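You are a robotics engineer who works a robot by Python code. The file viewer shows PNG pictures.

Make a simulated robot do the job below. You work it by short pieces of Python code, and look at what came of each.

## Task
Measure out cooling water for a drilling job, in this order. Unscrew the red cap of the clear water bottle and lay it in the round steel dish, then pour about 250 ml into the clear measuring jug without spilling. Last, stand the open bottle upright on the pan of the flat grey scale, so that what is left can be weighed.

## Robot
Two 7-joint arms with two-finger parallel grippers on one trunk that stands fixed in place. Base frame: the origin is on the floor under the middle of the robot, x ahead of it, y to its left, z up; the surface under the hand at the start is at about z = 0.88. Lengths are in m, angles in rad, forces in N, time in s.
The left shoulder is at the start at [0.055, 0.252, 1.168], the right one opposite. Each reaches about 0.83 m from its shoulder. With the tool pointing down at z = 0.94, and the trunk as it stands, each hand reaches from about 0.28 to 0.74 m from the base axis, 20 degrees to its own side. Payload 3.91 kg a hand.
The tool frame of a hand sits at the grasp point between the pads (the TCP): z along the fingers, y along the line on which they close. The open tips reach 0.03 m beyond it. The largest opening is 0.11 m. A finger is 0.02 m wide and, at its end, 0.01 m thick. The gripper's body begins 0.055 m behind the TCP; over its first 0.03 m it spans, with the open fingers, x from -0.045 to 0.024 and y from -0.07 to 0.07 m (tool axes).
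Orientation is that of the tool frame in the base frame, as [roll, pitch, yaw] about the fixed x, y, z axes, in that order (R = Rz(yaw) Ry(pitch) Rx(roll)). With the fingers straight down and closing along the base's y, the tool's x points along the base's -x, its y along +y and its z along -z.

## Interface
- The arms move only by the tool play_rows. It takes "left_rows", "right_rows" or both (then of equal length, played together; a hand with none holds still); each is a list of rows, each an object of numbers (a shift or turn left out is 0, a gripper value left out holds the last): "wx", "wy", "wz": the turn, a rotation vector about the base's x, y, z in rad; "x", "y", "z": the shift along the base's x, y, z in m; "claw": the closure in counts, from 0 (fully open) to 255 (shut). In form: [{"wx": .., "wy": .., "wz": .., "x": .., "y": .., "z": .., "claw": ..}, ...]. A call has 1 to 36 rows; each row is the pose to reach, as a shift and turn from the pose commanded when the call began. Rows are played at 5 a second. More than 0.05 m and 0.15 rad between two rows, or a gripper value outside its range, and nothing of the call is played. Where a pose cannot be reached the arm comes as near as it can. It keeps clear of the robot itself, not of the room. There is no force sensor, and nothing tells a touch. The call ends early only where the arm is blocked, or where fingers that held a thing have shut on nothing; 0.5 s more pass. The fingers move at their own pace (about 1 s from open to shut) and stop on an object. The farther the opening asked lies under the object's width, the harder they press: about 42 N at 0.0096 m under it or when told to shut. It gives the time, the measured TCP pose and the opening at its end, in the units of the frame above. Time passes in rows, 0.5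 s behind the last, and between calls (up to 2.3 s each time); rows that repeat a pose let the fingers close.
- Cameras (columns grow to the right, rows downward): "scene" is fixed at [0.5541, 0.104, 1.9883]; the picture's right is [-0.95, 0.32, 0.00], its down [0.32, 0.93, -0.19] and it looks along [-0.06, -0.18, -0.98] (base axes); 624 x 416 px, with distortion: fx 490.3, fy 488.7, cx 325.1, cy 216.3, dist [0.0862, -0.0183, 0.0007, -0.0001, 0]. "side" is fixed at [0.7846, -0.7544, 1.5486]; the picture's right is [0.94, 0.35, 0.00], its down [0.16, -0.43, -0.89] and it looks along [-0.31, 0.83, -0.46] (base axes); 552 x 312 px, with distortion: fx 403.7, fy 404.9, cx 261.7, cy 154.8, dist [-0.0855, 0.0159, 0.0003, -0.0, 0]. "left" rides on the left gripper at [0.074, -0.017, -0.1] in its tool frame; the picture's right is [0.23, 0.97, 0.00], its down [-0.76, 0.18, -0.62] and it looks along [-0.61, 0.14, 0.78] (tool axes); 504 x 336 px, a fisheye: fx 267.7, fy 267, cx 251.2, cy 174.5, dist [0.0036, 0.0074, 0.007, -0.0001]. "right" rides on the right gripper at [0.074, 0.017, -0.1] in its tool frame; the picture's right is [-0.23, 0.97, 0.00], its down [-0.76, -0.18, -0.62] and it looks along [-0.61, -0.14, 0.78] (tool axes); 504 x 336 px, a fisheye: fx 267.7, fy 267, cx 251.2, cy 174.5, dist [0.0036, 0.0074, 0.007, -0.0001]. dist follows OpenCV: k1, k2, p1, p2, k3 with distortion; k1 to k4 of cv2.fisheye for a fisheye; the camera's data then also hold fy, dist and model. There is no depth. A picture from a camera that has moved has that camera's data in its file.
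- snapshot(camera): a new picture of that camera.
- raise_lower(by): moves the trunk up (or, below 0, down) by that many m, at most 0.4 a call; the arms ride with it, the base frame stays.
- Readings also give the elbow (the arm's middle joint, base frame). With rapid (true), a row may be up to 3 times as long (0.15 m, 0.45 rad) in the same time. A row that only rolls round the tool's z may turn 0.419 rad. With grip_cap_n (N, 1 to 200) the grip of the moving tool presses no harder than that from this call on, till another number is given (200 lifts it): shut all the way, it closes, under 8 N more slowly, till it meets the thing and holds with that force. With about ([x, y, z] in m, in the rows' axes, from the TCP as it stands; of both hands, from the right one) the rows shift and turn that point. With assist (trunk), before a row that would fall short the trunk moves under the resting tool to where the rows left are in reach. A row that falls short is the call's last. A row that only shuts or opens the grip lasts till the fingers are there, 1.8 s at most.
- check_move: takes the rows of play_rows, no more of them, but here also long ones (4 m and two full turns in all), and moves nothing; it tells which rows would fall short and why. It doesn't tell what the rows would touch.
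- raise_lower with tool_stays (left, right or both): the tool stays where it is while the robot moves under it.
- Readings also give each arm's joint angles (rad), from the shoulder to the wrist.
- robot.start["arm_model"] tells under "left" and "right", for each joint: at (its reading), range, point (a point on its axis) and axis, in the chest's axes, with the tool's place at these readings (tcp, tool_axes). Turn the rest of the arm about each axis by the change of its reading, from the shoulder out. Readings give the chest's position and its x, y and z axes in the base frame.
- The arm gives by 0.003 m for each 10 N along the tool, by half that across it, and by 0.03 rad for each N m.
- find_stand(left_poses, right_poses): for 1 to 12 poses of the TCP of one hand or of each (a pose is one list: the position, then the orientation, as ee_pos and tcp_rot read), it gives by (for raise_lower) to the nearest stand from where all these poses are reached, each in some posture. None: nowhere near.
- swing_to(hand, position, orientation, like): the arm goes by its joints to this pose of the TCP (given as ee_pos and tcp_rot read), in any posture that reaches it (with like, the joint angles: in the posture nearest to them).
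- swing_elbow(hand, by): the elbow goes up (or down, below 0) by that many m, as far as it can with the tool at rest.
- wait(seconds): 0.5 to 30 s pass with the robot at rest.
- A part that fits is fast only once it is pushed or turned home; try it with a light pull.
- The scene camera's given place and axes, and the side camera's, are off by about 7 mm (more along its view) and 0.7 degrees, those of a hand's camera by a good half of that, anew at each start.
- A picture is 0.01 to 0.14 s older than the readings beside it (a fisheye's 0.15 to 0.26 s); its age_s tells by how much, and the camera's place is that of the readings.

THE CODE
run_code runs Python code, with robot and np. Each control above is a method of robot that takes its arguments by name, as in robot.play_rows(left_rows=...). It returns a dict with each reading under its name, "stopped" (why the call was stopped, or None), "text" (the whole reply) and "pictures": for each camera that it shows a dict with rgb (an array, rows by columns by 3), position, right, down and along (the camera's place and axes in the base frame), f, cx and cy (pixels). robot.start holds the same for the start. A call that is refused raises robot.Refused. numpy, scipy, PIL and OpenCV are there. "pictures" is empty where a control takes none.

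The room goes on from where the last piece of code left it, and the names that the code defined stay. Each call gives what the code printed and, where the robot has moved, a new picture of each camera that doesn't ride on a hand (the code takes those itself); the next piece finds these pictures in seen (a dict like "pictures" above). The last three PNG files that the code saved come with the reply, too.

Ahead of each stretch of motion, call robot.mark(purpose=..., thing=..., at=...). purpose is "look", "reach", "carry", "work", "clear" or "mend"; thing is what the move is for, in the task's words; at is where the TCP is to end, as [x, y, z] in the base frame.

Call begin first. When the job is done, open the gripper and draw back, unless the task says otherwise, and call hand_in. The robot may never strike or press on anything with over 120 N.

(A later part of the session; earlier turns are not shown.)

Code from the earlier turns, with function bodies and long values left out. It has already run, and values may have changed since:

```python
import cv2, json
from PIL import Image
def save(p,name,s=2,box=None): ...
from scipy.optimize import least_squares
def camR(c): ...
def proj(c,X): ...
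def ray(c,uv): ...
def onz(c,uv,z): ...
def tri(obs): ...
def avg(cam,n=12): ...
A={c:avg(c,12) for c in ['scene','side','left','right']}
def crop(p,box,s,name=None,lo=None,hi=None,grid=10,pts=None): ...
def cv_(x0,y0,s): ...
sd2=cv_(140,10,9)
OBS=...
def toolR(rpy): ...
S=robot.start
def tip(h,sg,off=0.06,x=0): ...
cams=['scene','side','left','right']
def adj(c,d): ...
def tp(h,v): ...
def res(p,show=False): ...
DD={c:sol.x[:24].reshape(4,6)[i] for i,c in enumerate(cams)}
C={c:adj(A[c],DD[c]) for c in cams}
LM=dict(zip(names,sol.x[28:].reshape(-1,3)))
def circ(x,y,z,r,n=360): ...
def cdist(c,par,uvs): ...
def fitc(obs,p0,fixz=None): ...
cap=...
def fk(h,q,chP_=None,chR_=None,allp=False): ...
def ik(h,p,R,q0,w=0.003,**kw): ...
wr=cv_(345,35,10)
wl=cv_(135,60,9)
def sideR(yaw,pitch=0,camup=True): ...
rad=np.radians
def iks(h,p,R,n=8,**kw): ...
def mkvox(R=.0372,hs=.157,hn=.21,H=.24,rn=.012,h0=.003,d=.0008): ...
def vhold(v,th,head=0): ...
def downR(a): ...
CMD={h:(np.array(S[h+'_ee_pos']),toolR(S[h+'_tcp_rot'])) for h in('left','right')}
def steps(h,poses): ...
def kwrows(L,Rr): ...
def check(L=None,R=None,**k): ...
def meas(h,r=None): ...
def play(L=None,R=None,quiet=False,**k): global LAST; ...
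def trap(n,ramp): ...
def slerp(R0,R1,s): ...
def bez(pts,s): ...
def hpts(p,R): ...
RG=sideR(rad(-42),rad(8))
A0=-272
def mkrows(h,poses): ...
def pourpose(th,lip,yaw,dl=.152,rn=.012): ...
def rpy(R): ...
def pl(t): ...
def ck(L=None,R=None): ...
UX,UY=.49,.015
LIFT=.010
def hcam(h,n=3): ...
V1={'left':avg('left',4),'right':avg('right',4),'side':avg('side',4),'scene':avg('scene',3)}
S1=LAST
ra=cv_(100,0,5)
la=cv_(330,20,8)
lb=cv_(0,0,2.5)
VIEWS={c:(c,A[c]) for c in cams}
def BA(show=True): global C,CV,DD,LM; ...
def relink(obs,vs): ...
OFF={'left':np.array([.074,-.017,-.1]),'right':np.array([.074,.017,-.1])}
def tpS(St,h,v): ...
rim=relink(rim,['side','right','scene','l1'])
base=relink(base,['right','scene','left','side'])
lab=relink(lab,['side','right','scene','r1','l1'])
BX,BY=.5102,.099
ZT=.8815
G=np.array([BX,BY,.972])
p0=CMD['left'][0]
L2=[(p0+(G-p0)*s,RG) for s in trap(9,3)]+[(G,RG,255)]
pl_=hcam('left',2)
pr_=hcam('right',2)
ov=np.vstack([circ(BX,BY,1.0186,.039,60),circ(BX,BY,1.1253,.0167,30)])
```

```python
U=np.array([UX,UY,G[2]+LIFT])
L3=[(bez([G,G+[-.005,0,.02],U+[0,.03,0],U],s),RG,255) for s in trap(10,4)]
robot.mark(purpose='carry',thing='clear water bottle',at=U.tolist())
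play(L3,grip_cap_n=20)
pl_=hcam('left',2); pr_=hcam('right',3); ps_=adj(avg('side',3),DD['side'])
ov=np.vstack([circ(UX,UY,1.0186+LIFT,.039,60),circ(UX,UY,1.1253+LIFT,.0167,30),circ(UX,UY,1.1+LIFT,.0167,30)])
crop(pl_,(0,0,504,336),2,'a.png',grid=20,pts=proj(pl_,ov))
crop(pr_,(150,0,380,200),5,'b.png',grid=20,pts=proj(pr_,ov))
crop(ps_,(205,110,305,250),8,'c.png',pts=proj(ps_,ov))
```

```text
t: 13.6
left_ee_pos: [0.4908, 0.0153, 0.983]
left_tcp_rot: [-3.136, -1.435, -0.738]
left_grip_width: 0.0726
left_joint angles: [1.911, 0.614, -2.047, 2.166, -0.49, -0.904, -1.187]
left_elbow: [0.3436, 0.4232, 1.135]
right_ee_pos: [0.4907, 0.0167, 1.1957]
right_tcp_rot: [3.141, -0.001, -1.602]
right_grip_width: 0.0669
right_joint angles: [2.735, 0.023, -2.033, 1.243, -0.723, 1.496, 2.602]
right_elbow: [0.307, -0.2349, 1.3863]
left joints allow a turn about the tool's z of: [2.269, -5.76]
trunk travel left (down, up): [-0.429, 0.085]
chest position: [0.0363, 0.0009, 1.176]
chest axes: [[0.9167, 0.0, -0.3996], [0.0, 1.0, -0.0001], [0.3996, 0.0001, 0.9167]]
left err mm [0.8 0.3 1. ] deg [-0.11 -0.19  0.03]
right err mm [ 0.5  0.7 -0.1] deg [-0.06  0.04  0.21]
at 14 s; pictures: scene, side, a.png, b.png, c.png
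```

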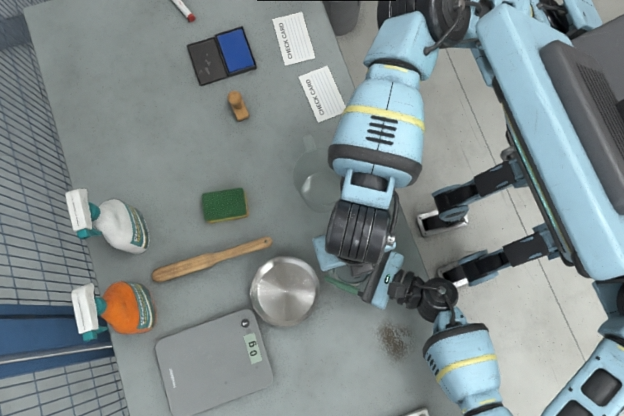

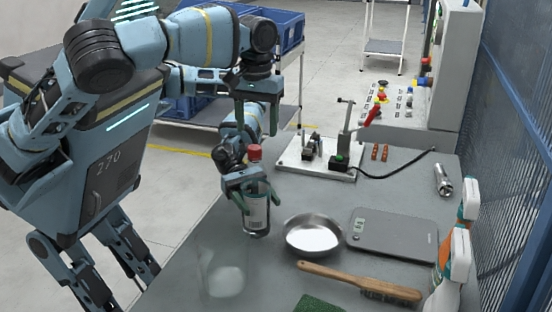

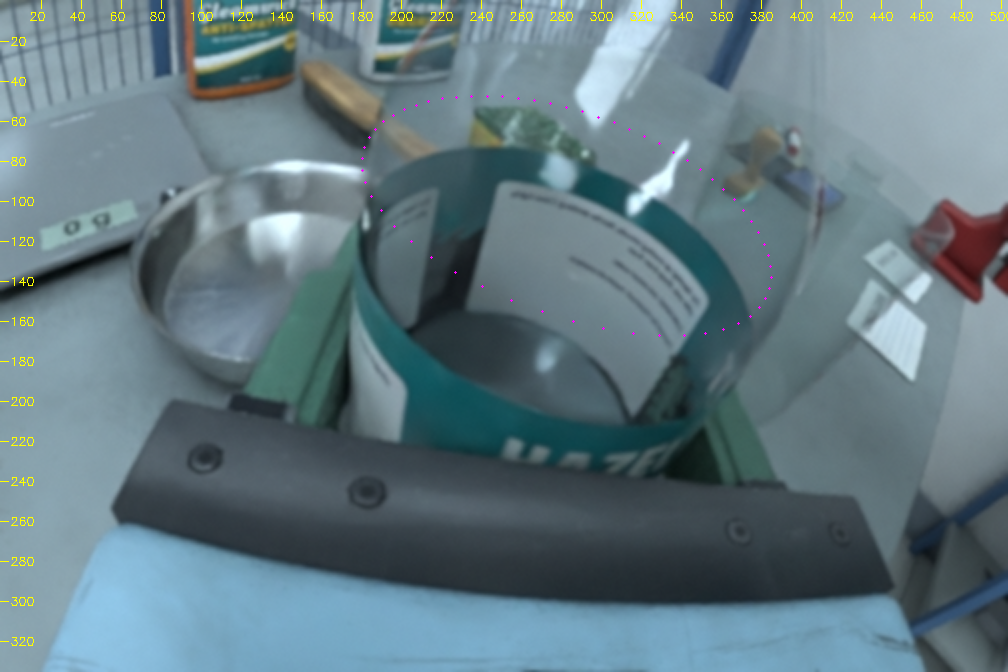

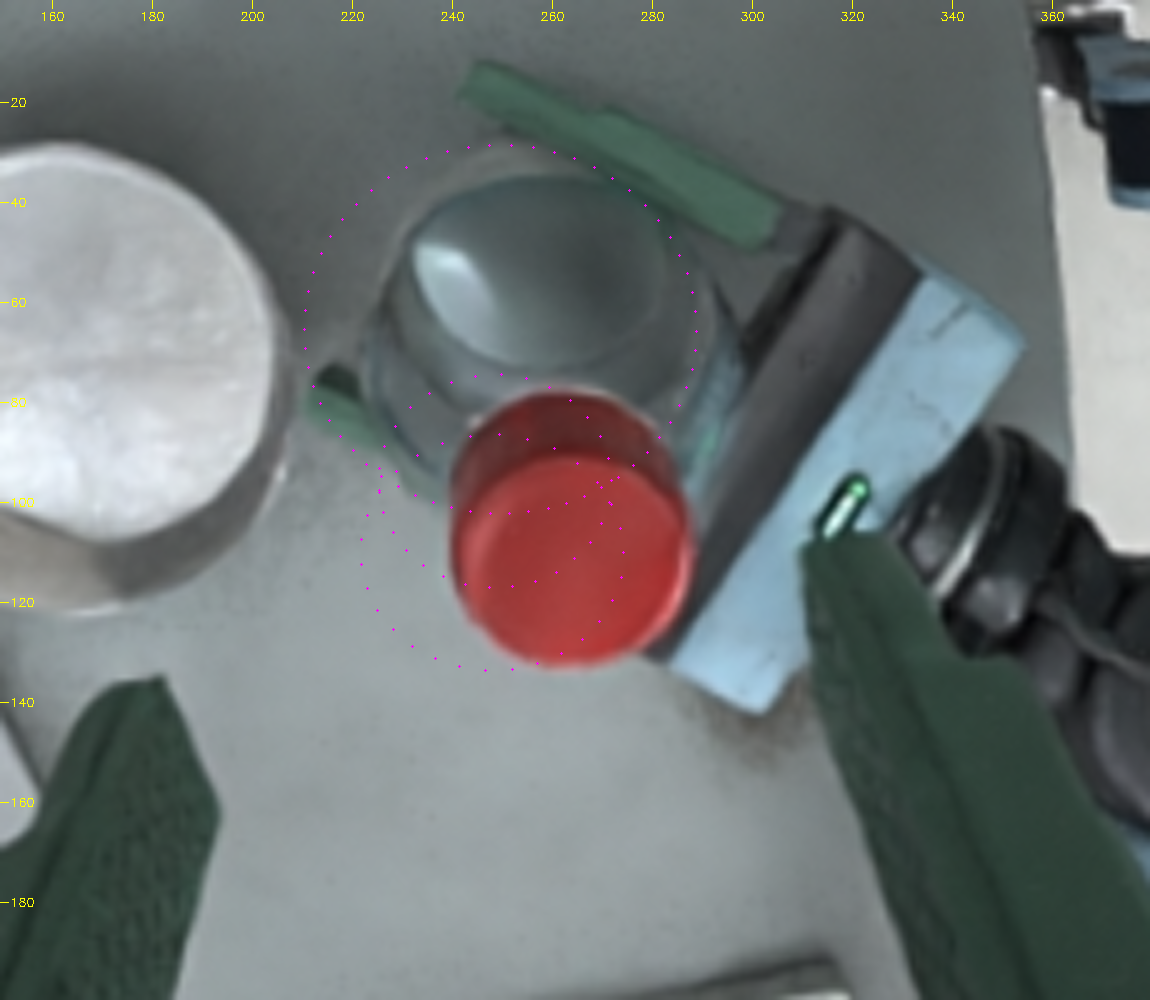

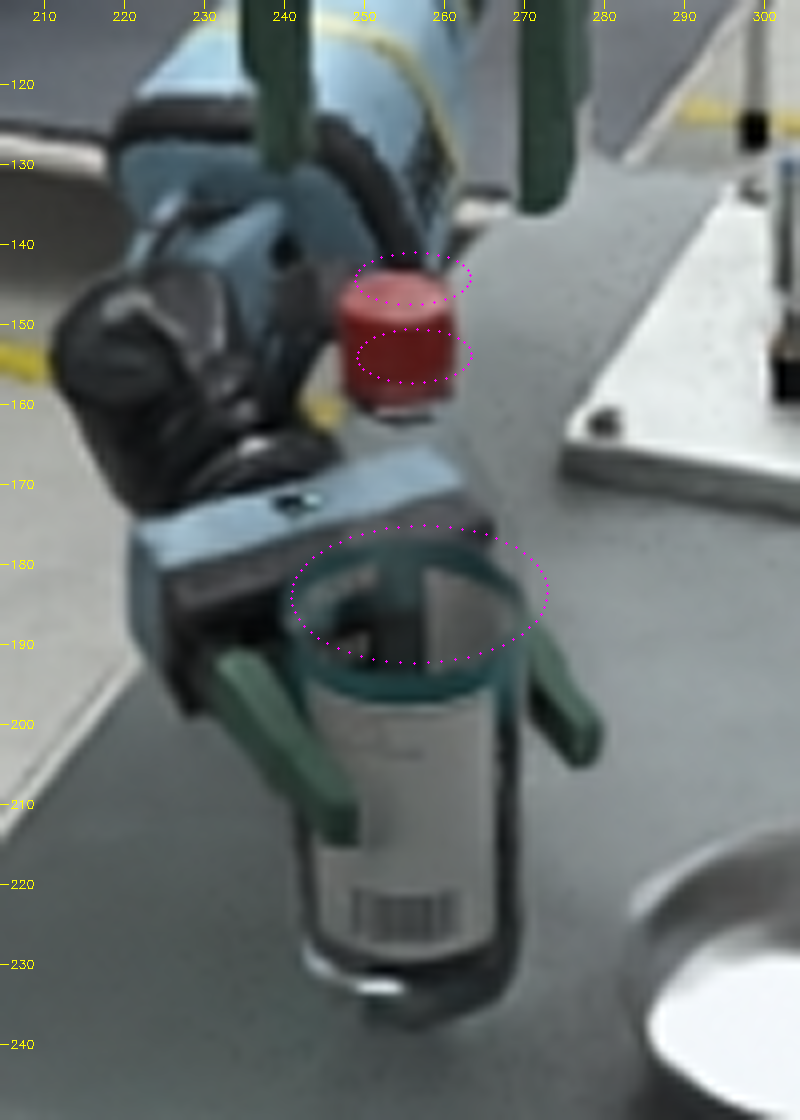

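```python
def redmask(p):
    im=p['f32']; return (im[...,0]-np.maximum(im[...,1],im[...,2]))/(im.sum(2)+1)
def edgepts(p,box,thr=None,s=6):
    x0,y0,x1,y1=box; im=p['f32'][y0:y1,x0:x1]; m=(im[...,0]-im[...,1])/(im[...,0]+im[...,1]+1)
    m=cv2.resize(m.astype(np.float32),None,fx=s,fy=s,interpolation=cv2.INTER_CUBIC)
    thr=thr or .5*(np.percentile(m[m>.1],60)+np.median(m[m<.05]))
    cs,_=cv2.findContours((m>thr).astype(np.uint8),cv2.RETR_EXTERNAL,cv2.CHAIN_APPROX_NONE)
    c=max(cs,key=len)[:,0].astype(float); c=c[::max(1,len(c)//50)]
    return (c+.5)/s-.5+[x0,y0]
def hulld(c,X,uvs):
    hl=cv2.convexHull(proj(c,X).astype(np.float32)); return [cv2.pointPolygonTest(hl,(float(u),float(v)),True) for u,v in uvs]
def fitcap(obs,p0,fix=None):
    def f(p):
        X=np.vstack([circ(p[0],p[1],p[2],p[3]-.001,90),circ(p[0],p[1],p[2]-.001,p[3],90),circ(p[0],p[1],p[2]-p[4],p[3],90)])
        r=sum([hulld(c,X,uv) for c,uv in obs],[])
        if fix: r+=[(p[3]-fix[0])*3e4,(p[4]-fix[1])*3e4]
        return r
    s=least_squares(lambda q:f(q-1),np.array(p0)+1,diff_step=3e-5,x_scale=.01,loss='soft_l1',f_scale=.5); return (s.x-1).round(4),np.std(s.fun).round(2)
print('before',fitcap([(CV['r1'],edgepts(CV['r1'],(220,150,285,225))),(C['side'],edgepts(C['side'],(262,125,290,155))),(C['scene'],edgepts(C['scene'],(335,285,375,325))),(C['right'],edgepts(C['right'],(405,80,448,122)))],[BX,BY,1.125,.017,.026]))
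print('now',fitcap([(pr_,edgepts(pr_,(225,65,300,145))),(ps_,edgepts(ps_,(245,138,268,168)))],[.485,.018,1.125,.017,.026]))
l2=cv_(0,0,2)
ring=[l2(*p) for p in[(362,240),(385,185),(440,155),(510,147),(600,162),(690,220),(745,310),(742,370),(700,412),(630,426),(540,412),(450,370),(390,315)]]
print('ring',fitc([(pl_,ring),(ps_,[cv_(205,110,8)(*p) for p in[(281,605),(530,615),(400,542),(405,678)]])],[.485,.018,1.018,.038]))
print('water',fitc([(pl_,[l2(*p) for p in[(410,328),(450,312),(510,311),(570,335),(615,380),(632,415)]])],[.485,.018,.965,.037],fixz=.967))
```

```text
before (array([0.5105, 0.0996, 1.1261, 0.0165, 0.0266]), np.float64(0.48))
now (array([0.481 , 0.0246, 1.1225, 0.0167, 0.0259]), np.float64(0.96))
ring (array([0.4835, 0.0199, 1.0184, 0.0378]), array([ 2.2,  1.1, -0.5, -2.1, -4.5, -1.4,  3. ,  2.1, -0.7, -1.4, -1.4,
       -0.9,  0.3, -0.4, -0.2, -0.3, -0.1]))
water (array([0.4861, 0.0175, 0.967 , 0.0345]), array([ 0. ,  0.1, -0.3, -0.1,  0.5, -0.3,  0. ]))
at 14 s; pictures: none, as the robot has not moved
```

```python
rb=cv_(150,0,5); sb=cv_(205,110,8)
print(tri([(pr_,rb(571,560)),(ps_,sb(395,295))]))
for z in(1.122,1.126,1.129): print(onz(pr_,rb(571,560),z).round(4),onz(ps_,sb(395,295),z).round(4))
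e1=edgepts(pr_,(225,65,300,145)); e2=edgepts(ps_,(245,138,268,168))
print(fitcap([(pr_,e1)],[.485,.018,1.125,.017,.026],fix=(.0165,.0266)))
crop(pr_,(210,15,310,145),8,'a.png',30,170,pts=e1)
crop(ps_,(230,138,285,245),11,'b.png',20,170,pts=np.vstack([e2,proj(ps_,circ(.4855,.019,ZT+.002,.034,40))]))
```

```text
(array([0.48120145, 0.02266409, 1.12487695]), [array([-0.,  0.]), array([-0., -0.])])
[0.4814 0.024  1.122 ] [0.4792 0.028  1.122 ]
[0.4811 0.0221 1.126 ] [0.482  0.0207 1.126 ]
[0.4809 0.0207 1.129 ] [0.4842 0.0152 1.129 ]
(array([0.4811, 0.0243, 1.1236, 0.0165, 0.0266]), np.float64(0.48))
at 14 s; pictures: a.png, b.png
```

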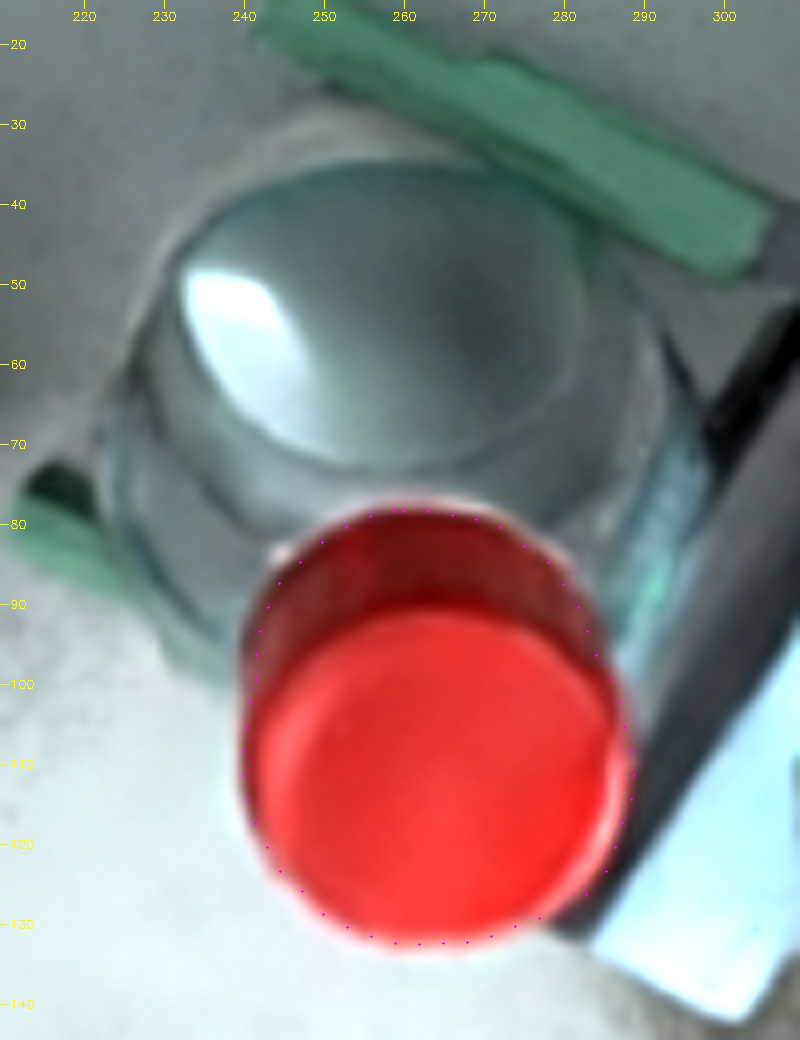

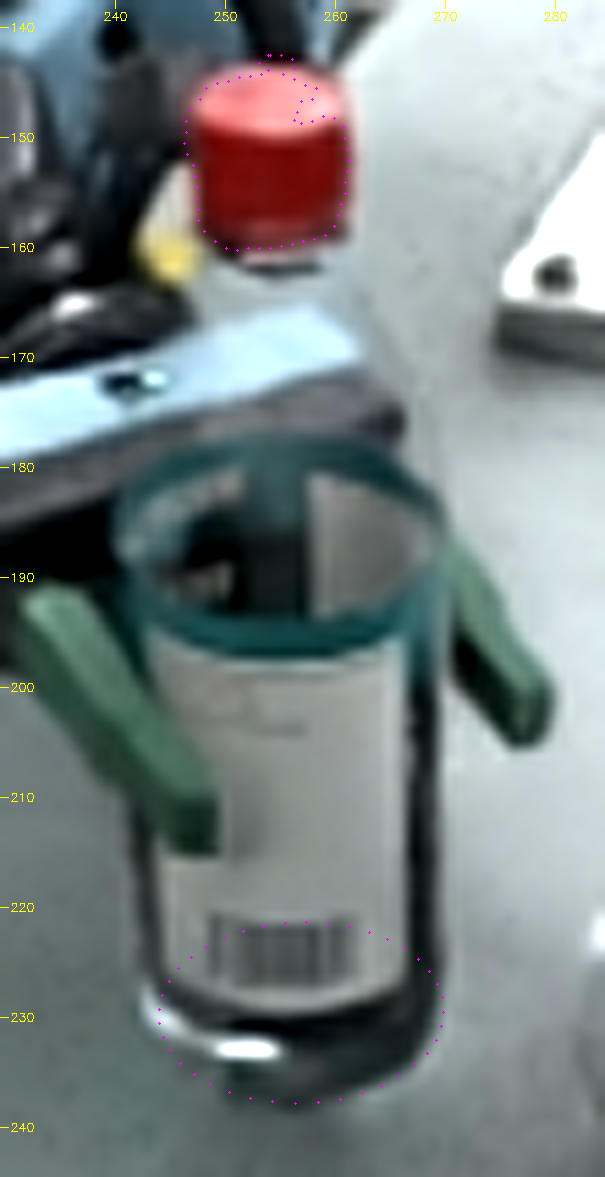

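```python
CP=np.array([.4814,.0227,1.1325]); p0=CMD['right'][0]; A1=-294
R2=[(bez([p0,[CP[0],CP[1],1.18],[CP[0],CP[1],1.16],CP],s),downR(rad(A0+(A1-A0)*s)),int(100+30*s)) for s in trap(8,3)]+[(CP,downR(rad(A1)),255)]
print(ck(None,R2))
robot.mark(purpose='reach',thing='red cap',at=CP.tolist())
play(None,R2)
plb=pl_
pl_=hcam('left',2); pr_=hcam('right',2); ps_=adj(avg('side',2),DD['side'])
crop(pl_,(0,0,504,336),2,'a.png',grid=20,pts=ring)
crop(pr_,(130,50,380,260),5,'b.png',grid=20)
crop(ps_,(205,110,305,250),8,'c.png')
```

```text
every row is in reach
t: 16.1
left_ee_pos: [0.4904, 0.0149, 0.9829]
left_tcp_rot: [-3.135, -1.436, -0.74]
left_grip_width: 0.0726
left_joint angles: [1.911, 0.614, -2.047, 2.166, -0.492, -0.904, -1.187]
left_elbow: [0.3436, 0.4232, 1.135]
right_ee_pos: [0.4809, 0.0226, 1.1331]
right_tcp_rot: [-3.138, -0.002, -1.992]
right_grip_width: 0.0334
right_joint angles: [2.744, -0.01, -2.162, 1.391, -0.675, 1.29, 3.012]
right_elbow: [0.3088, -0.2239, 1.3861]
right joints allow a turn about the tool's z of: [0.0, -6.283]
trunk travel left (down, up): [-0.429, 0.085]
chest position: [0.0364, 0.0009, 1.1759]
chest axes: [[0.9166, 0.0, -0.3998], [0.0, 1.0, -0.0001], [0.3998, 0.0001, 0.9166]]
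left err mm [ 0.4 -0.1  0.9] deg [-0.15 -0.24 -0.02]
right err mm [-0.5 -0.1  0.6] deg [-0.19 -0.14 -0.13]
at 16 s; pictures: scene, side, a.png, b.png, c.png
```

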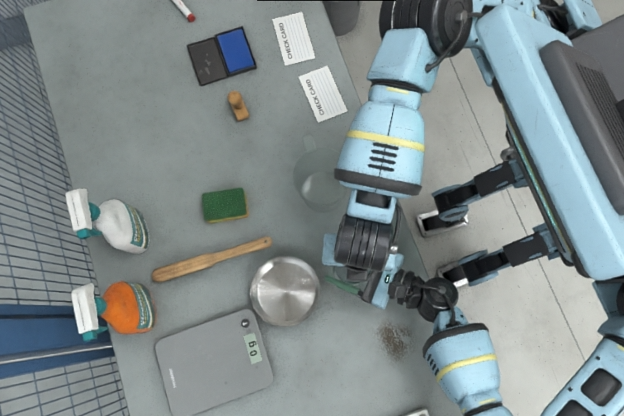

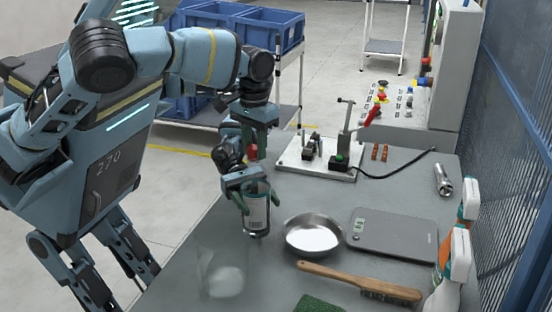

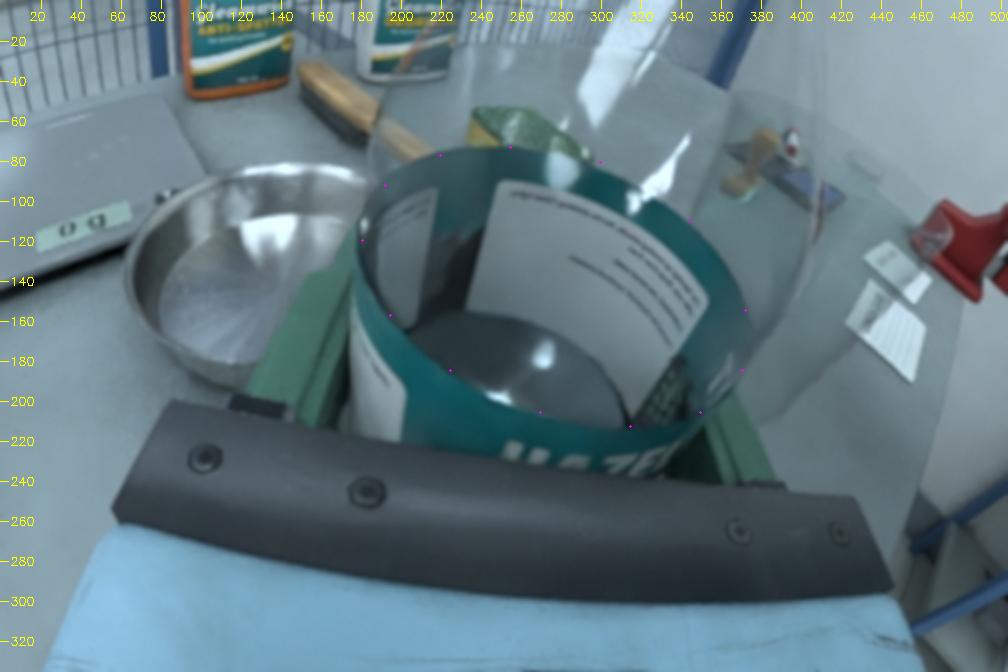

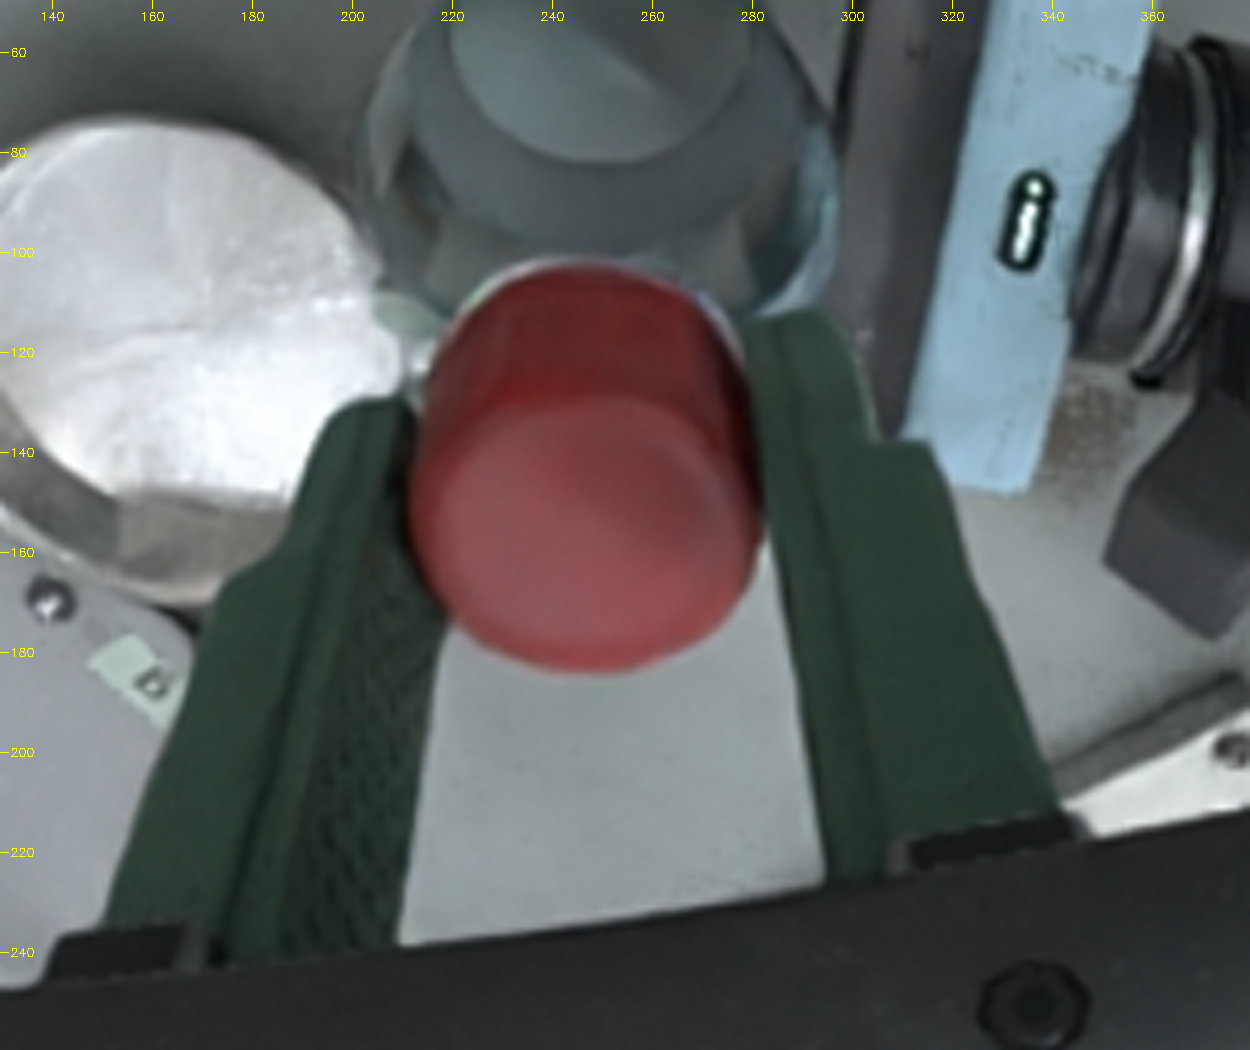

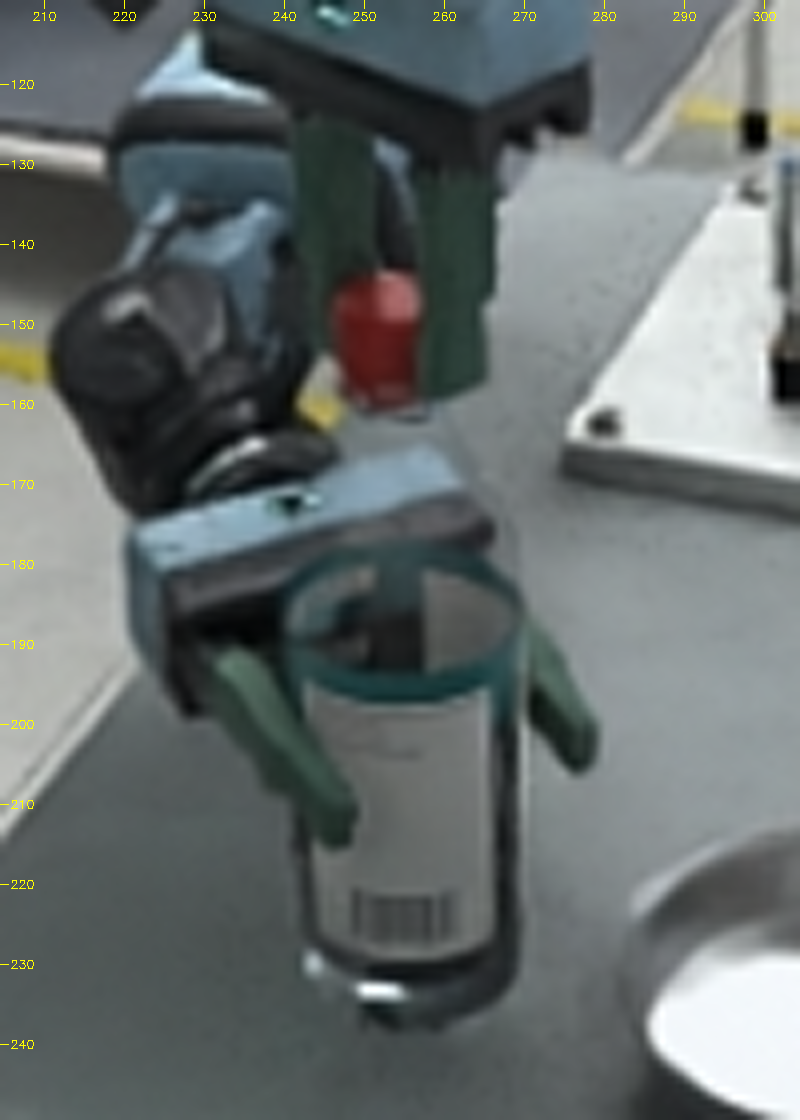

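```python
PITCH=.0035
def cpose(a): return (CP+[0,0,PITCH*(a-A1)/360],downR(rad(a)))
R3=[cpose(A1+55*s) for s in trap(9,2)]
robot.mark(purpose='work',thing='red cap',at=R3[-1][0].tolist())
play(None,R3)
pl_=hcam('left',1); pr_=hcam('right',1); ps_=adj(avg('side',2),DD['side'])
crop(pl_,(0,0,504,336),2,'a.png',grid=20,pts=ring)
crop(pr_,(130,30,380,240),4,'b.png',grid=20)
crop(ps_,(205,110,305,250),7,'c.png')
```

```text
t: 18.2
left_ee_pos: [0.491, 0.015, 0.9828]
left_tcp_rot: [3.118, -1.434, -0.706]
left_grip_width: 0.0726
left_joint angles: [1.909, 0.614, -2.046, 2.164, -0.492, -0.906, -1.183]
left_elbow: [0.3412, 0.4204, 1.1338]
right_ee_pos: [0.4807, 0.0226, 1.1335]
right_tcp_rot: [-3.14, -0.008, -1.03]
right_grip_width: 0.0334
right_joint angles: [2.625, 0.056, -1.983, 1.393, -0.869, 1.393, 2.162]
right_elbow: [0.3283, -0.2446, 1.3563]
right joints allow a turn about the tool's z of: [1.047, -5.236]
trunk travel left (down, up): [-0.429, 0.085]
chest position: [0.0364, 0.0009, 1.1759]
chest axes: [[0.9166, -0.0001, -0.3999], [0.0, 1.0, -0.0001], [0.3999, 0.0001, 0.9166]]
left err mm [ 1.  -0.   0.8] deg [-0.25  0.    0.21]
right err mm [-0.7 -0.1  0.5] deg [-0.35 -0.31 -0.01]
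at 18 s; pictures: scene, side, a.png, b.png, c.png
```

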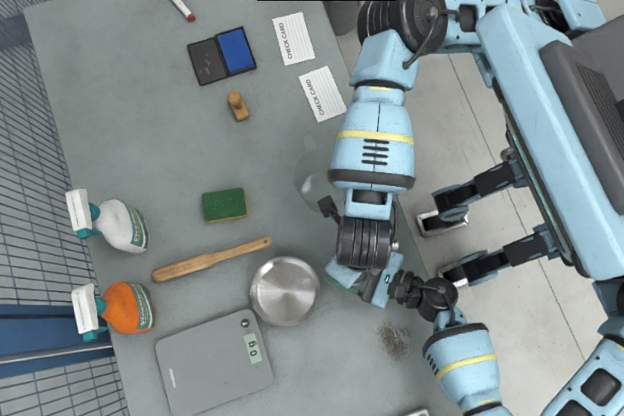

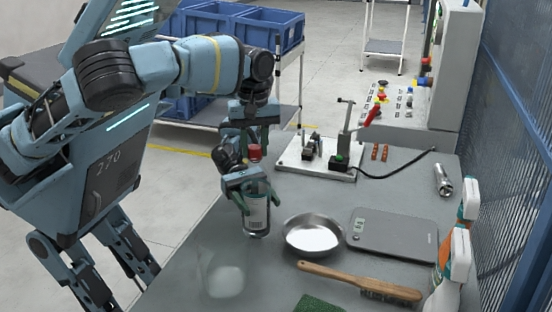

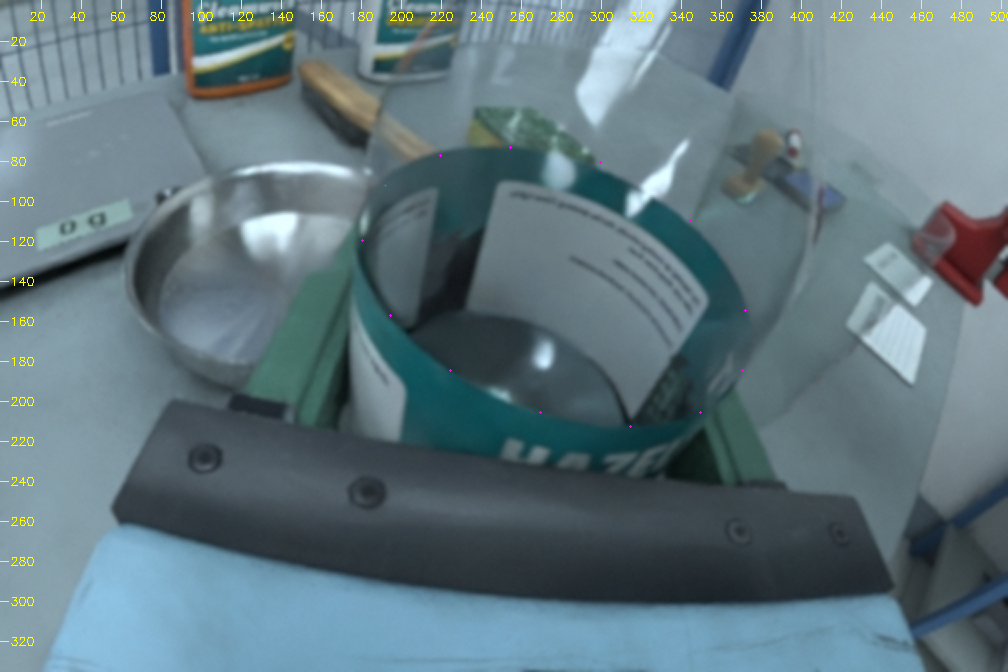

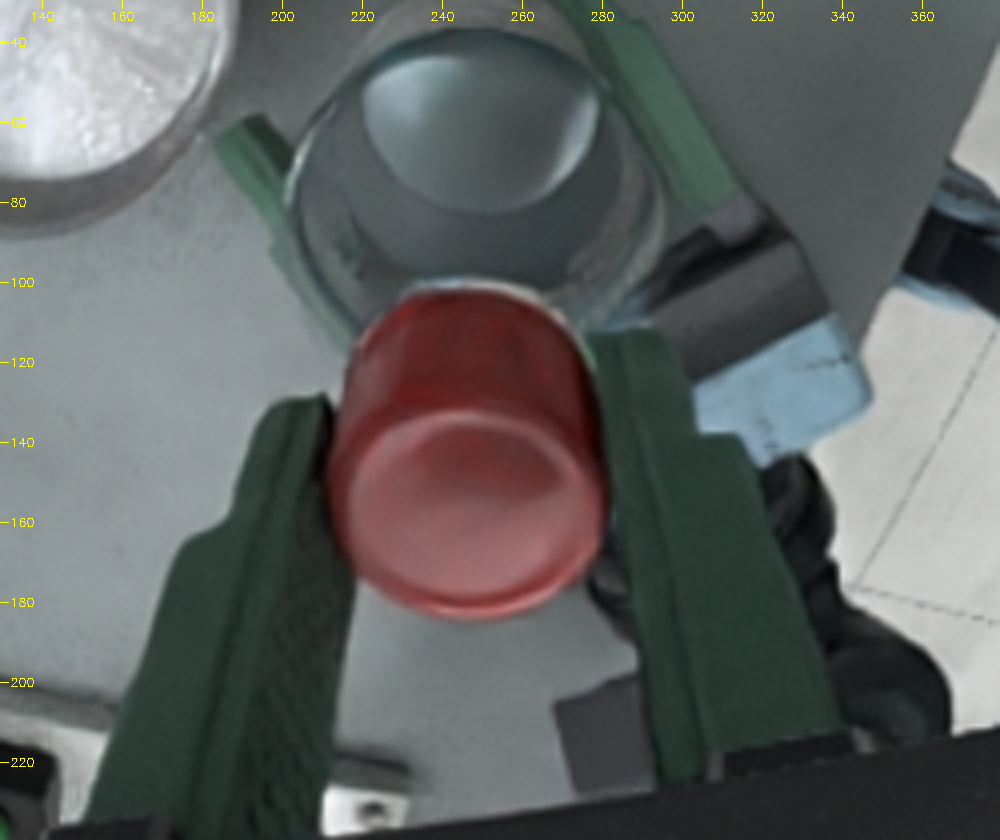

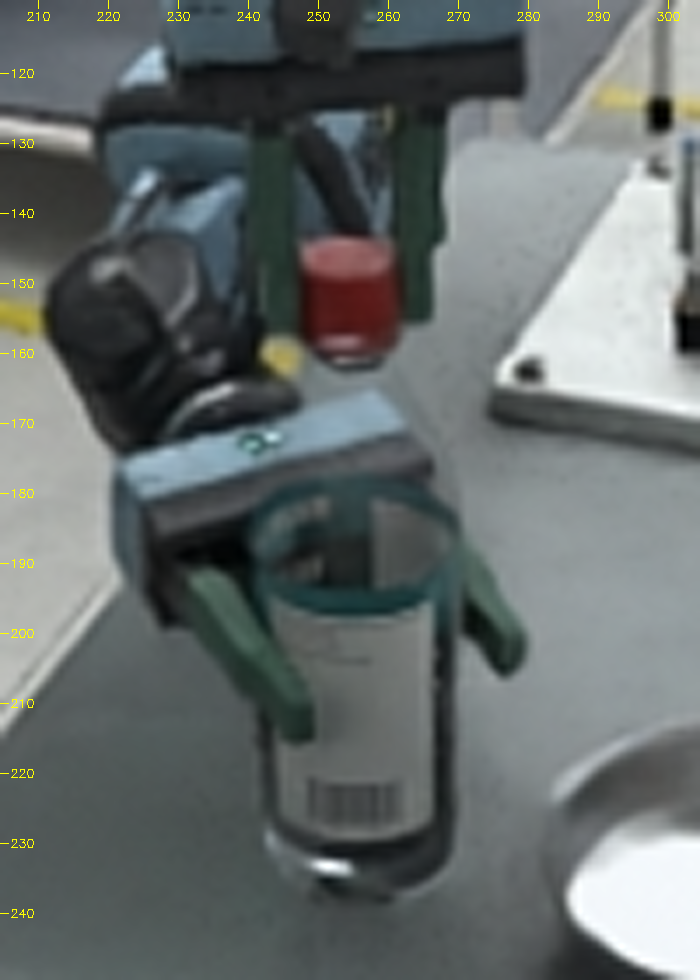

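```python
A2=A1+55; A3=A2+292
R4=[cpose(A2+(A3-A2)*s) for s in trap(36,1)]
print(steps('right',R4)); t=ck(None,R4); print(t)
if t.startswith('every'):
    robot.mark(purpose='work',thing='red cap',at=R4[-1][0].tolist())
    play(None,R4)
    pl_=hcam('left',1); pr_=hcam('right',2); ps_=adj(avg('side',2),DD['side'])
    crop(pl_,(0,0,504,336),2,'a.png',grid=20,pts=ring)
    crop(pr_,(130,30,380,240),4,'b.png',grid=20)
    crop(ps_,(205,110,305,250),7,'c.png')
```

```text
(np.float64(0.0001), 0.1456)
every row is in reach
t: 25.7
left_ee_pos: [0.4907, 0.0136, 0.9823]
left_tcp_rot: [-3.123, -1.428, -0.752]
left_grip_width: 0.0719
left_joint angles: [1.913, 0.613, -2.049, 2.166, -0.482, -0.904, -1.192]
left_elbow: [0.342, 0.4187, 1.1368]
right_ee_pos: [0.4806, 0.0232, 1.1347]
right_tcp_rot: [-3.141, 0.002, -2.215]
right_grip_width: 0.0334
right_joint angles: [2.227, 0.11, -1.422, 1.388, -1.358, 1.782, -2.752]
right_elbow: [0.3771, -0.261, 1.2539]
right joints allow a turn about the tool's z of: [6.109, -0.175]
trunk travel left (down, up): [-0.429, 0.085]
chest position: [0.0361, 0.0009, 1.1765]
chest axes: [[0.917, 0.0, -0.3988], [0.0, 1.0, 0.0], [0.3988, 0.0, 0.917]]
left err mm [ 0.7 -1.4  0.3] deg [ 0.23  0.03 -0.03]
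right err mm [-0.8  0.5 -1.2] deg [ 0.07 -0.1   0.09]
at 26 s; pictures: scene, side, a.png, b.png, c.png
```

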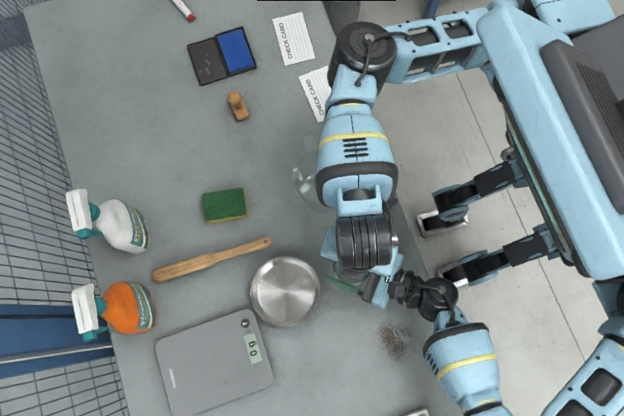

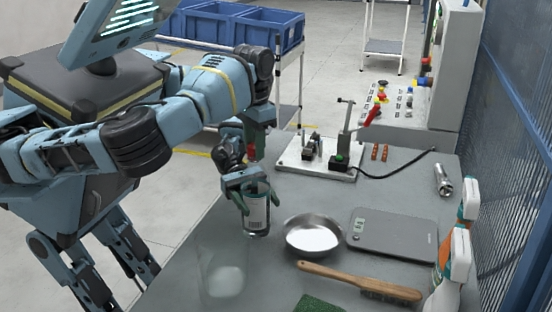

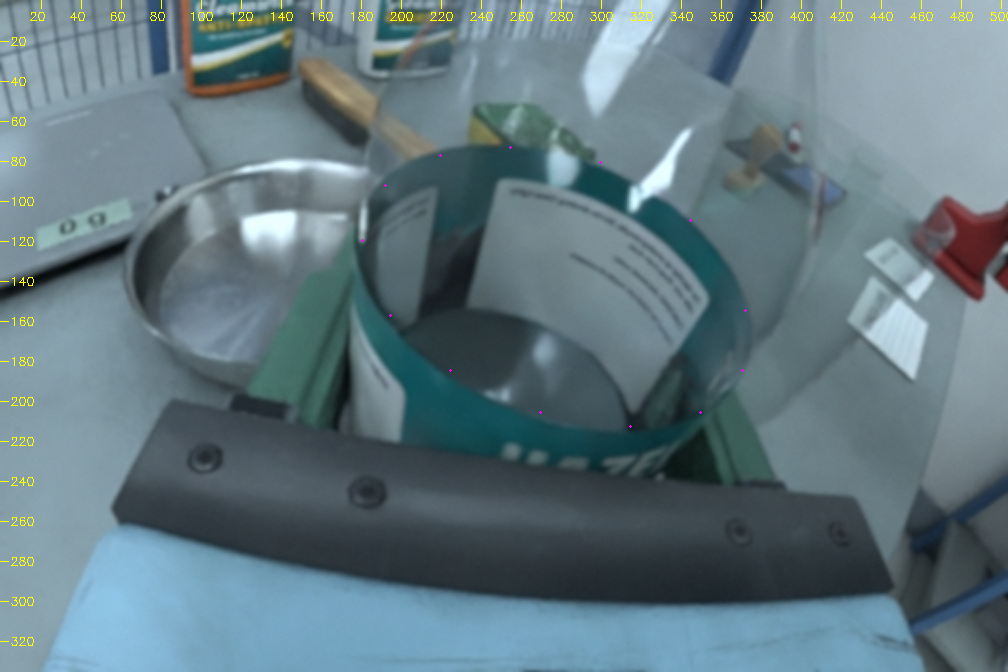

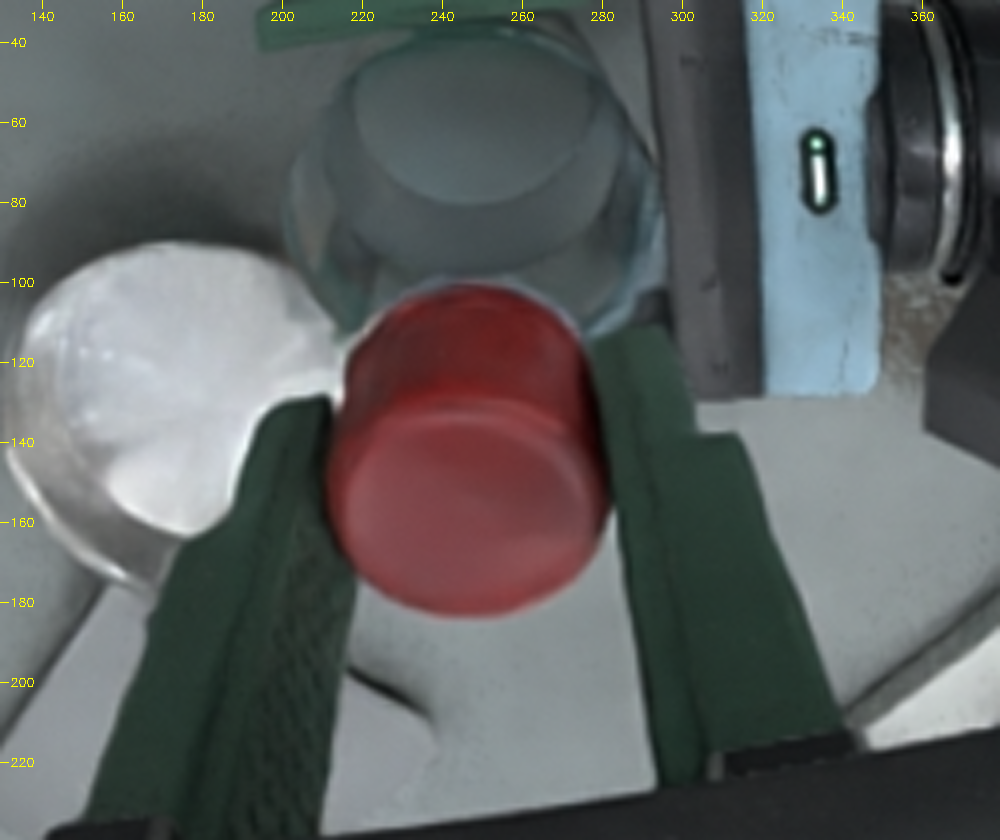

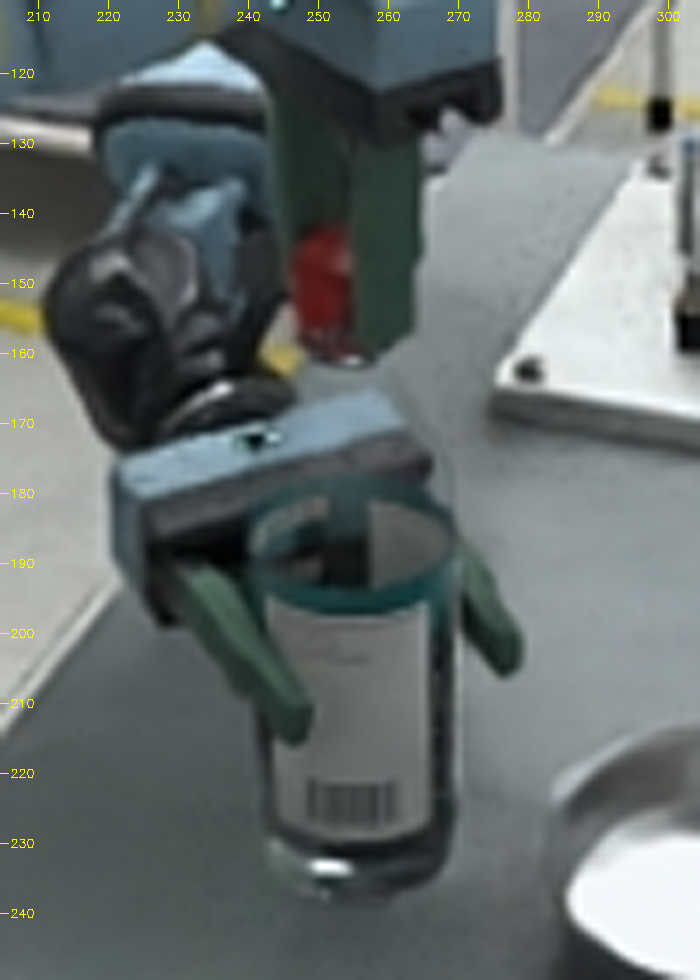

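```python
p0,R0=CMD['right']
R5=[(p0+[0,0,.006*s],R0) for s in trap(3,1)]
robot.mark(purpose='work',thing='red cap',at=R5[-1][0].tolist())
prb=pr_; psb=ps_; plb=pl_
play(None,R5)
pl_=hcam('left',1); pr_=hcam('right',2); ps_=adj(avg('side',2),DD['side'])
print(pr_['position']-prb['position'],pl_['position']-plb['position'])
crop(pl_,(0,0,504,336),2,'a.png',grid=20,pts=ring)
Image.fromarray(np.hstack([crop(p,(180,20,320,200),5) for p in(prb,pr_)])).save('b.png')
Image.fromarray(np.hstack([crop(p,(230,120,285,245),9) for p in(psb,ps_)])).save('c.png')
```

```text
t: 26.7
left_ee_pos: [0.491, 0.0135, 0.9822]
left_tcp_rot: [-3.137, -1.426, -0.736]
left_grip_width: 0.0719
left_joint angles: [1.913, 0.613, -2.049, 2.166, -0.48, -0.902, -1.192]
left_elbow: [0.342, 0.4187, 1.1368]
right_ee_pos: [0.4814, 0.0225, 1.1406]
right_tcp_rot: [-3.141, 0.002, -2.215]
right_grip_width: 0.0334
right_joint angles: [2.236, 0.106, -1.417, 1.379, -1.353, 1.791, -2.752]
right_elbow: [0.3777, -0.258, 1.2572]
right joints allow a turn about the tool's z of: [6.109, -0.175]
trunk travel left (down, up): [-0.429, 0.085]
chest position: [0.0362, 0.0008, 1.1764]
chest axes: [[0.917, 0.0, -0.3989], [0.0, 1.0, 0.0], [0.3989, 0.0, 0.917]]
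left err mm [ 1.  -1.5  0.2] deg [0.23 0.19 0.09]
right err mm [ 0.  -0.2 -1.3] deg [ 0.07 -0.1   0.09]
[3.14006246e-04 8.38728156e-05 6.79006758e-03] [ 5.02760249e-04  1.73884654e-06 -6.37617945e-06]
at 27 s; pictures: scene, side, a.png, b.png, c.png
```

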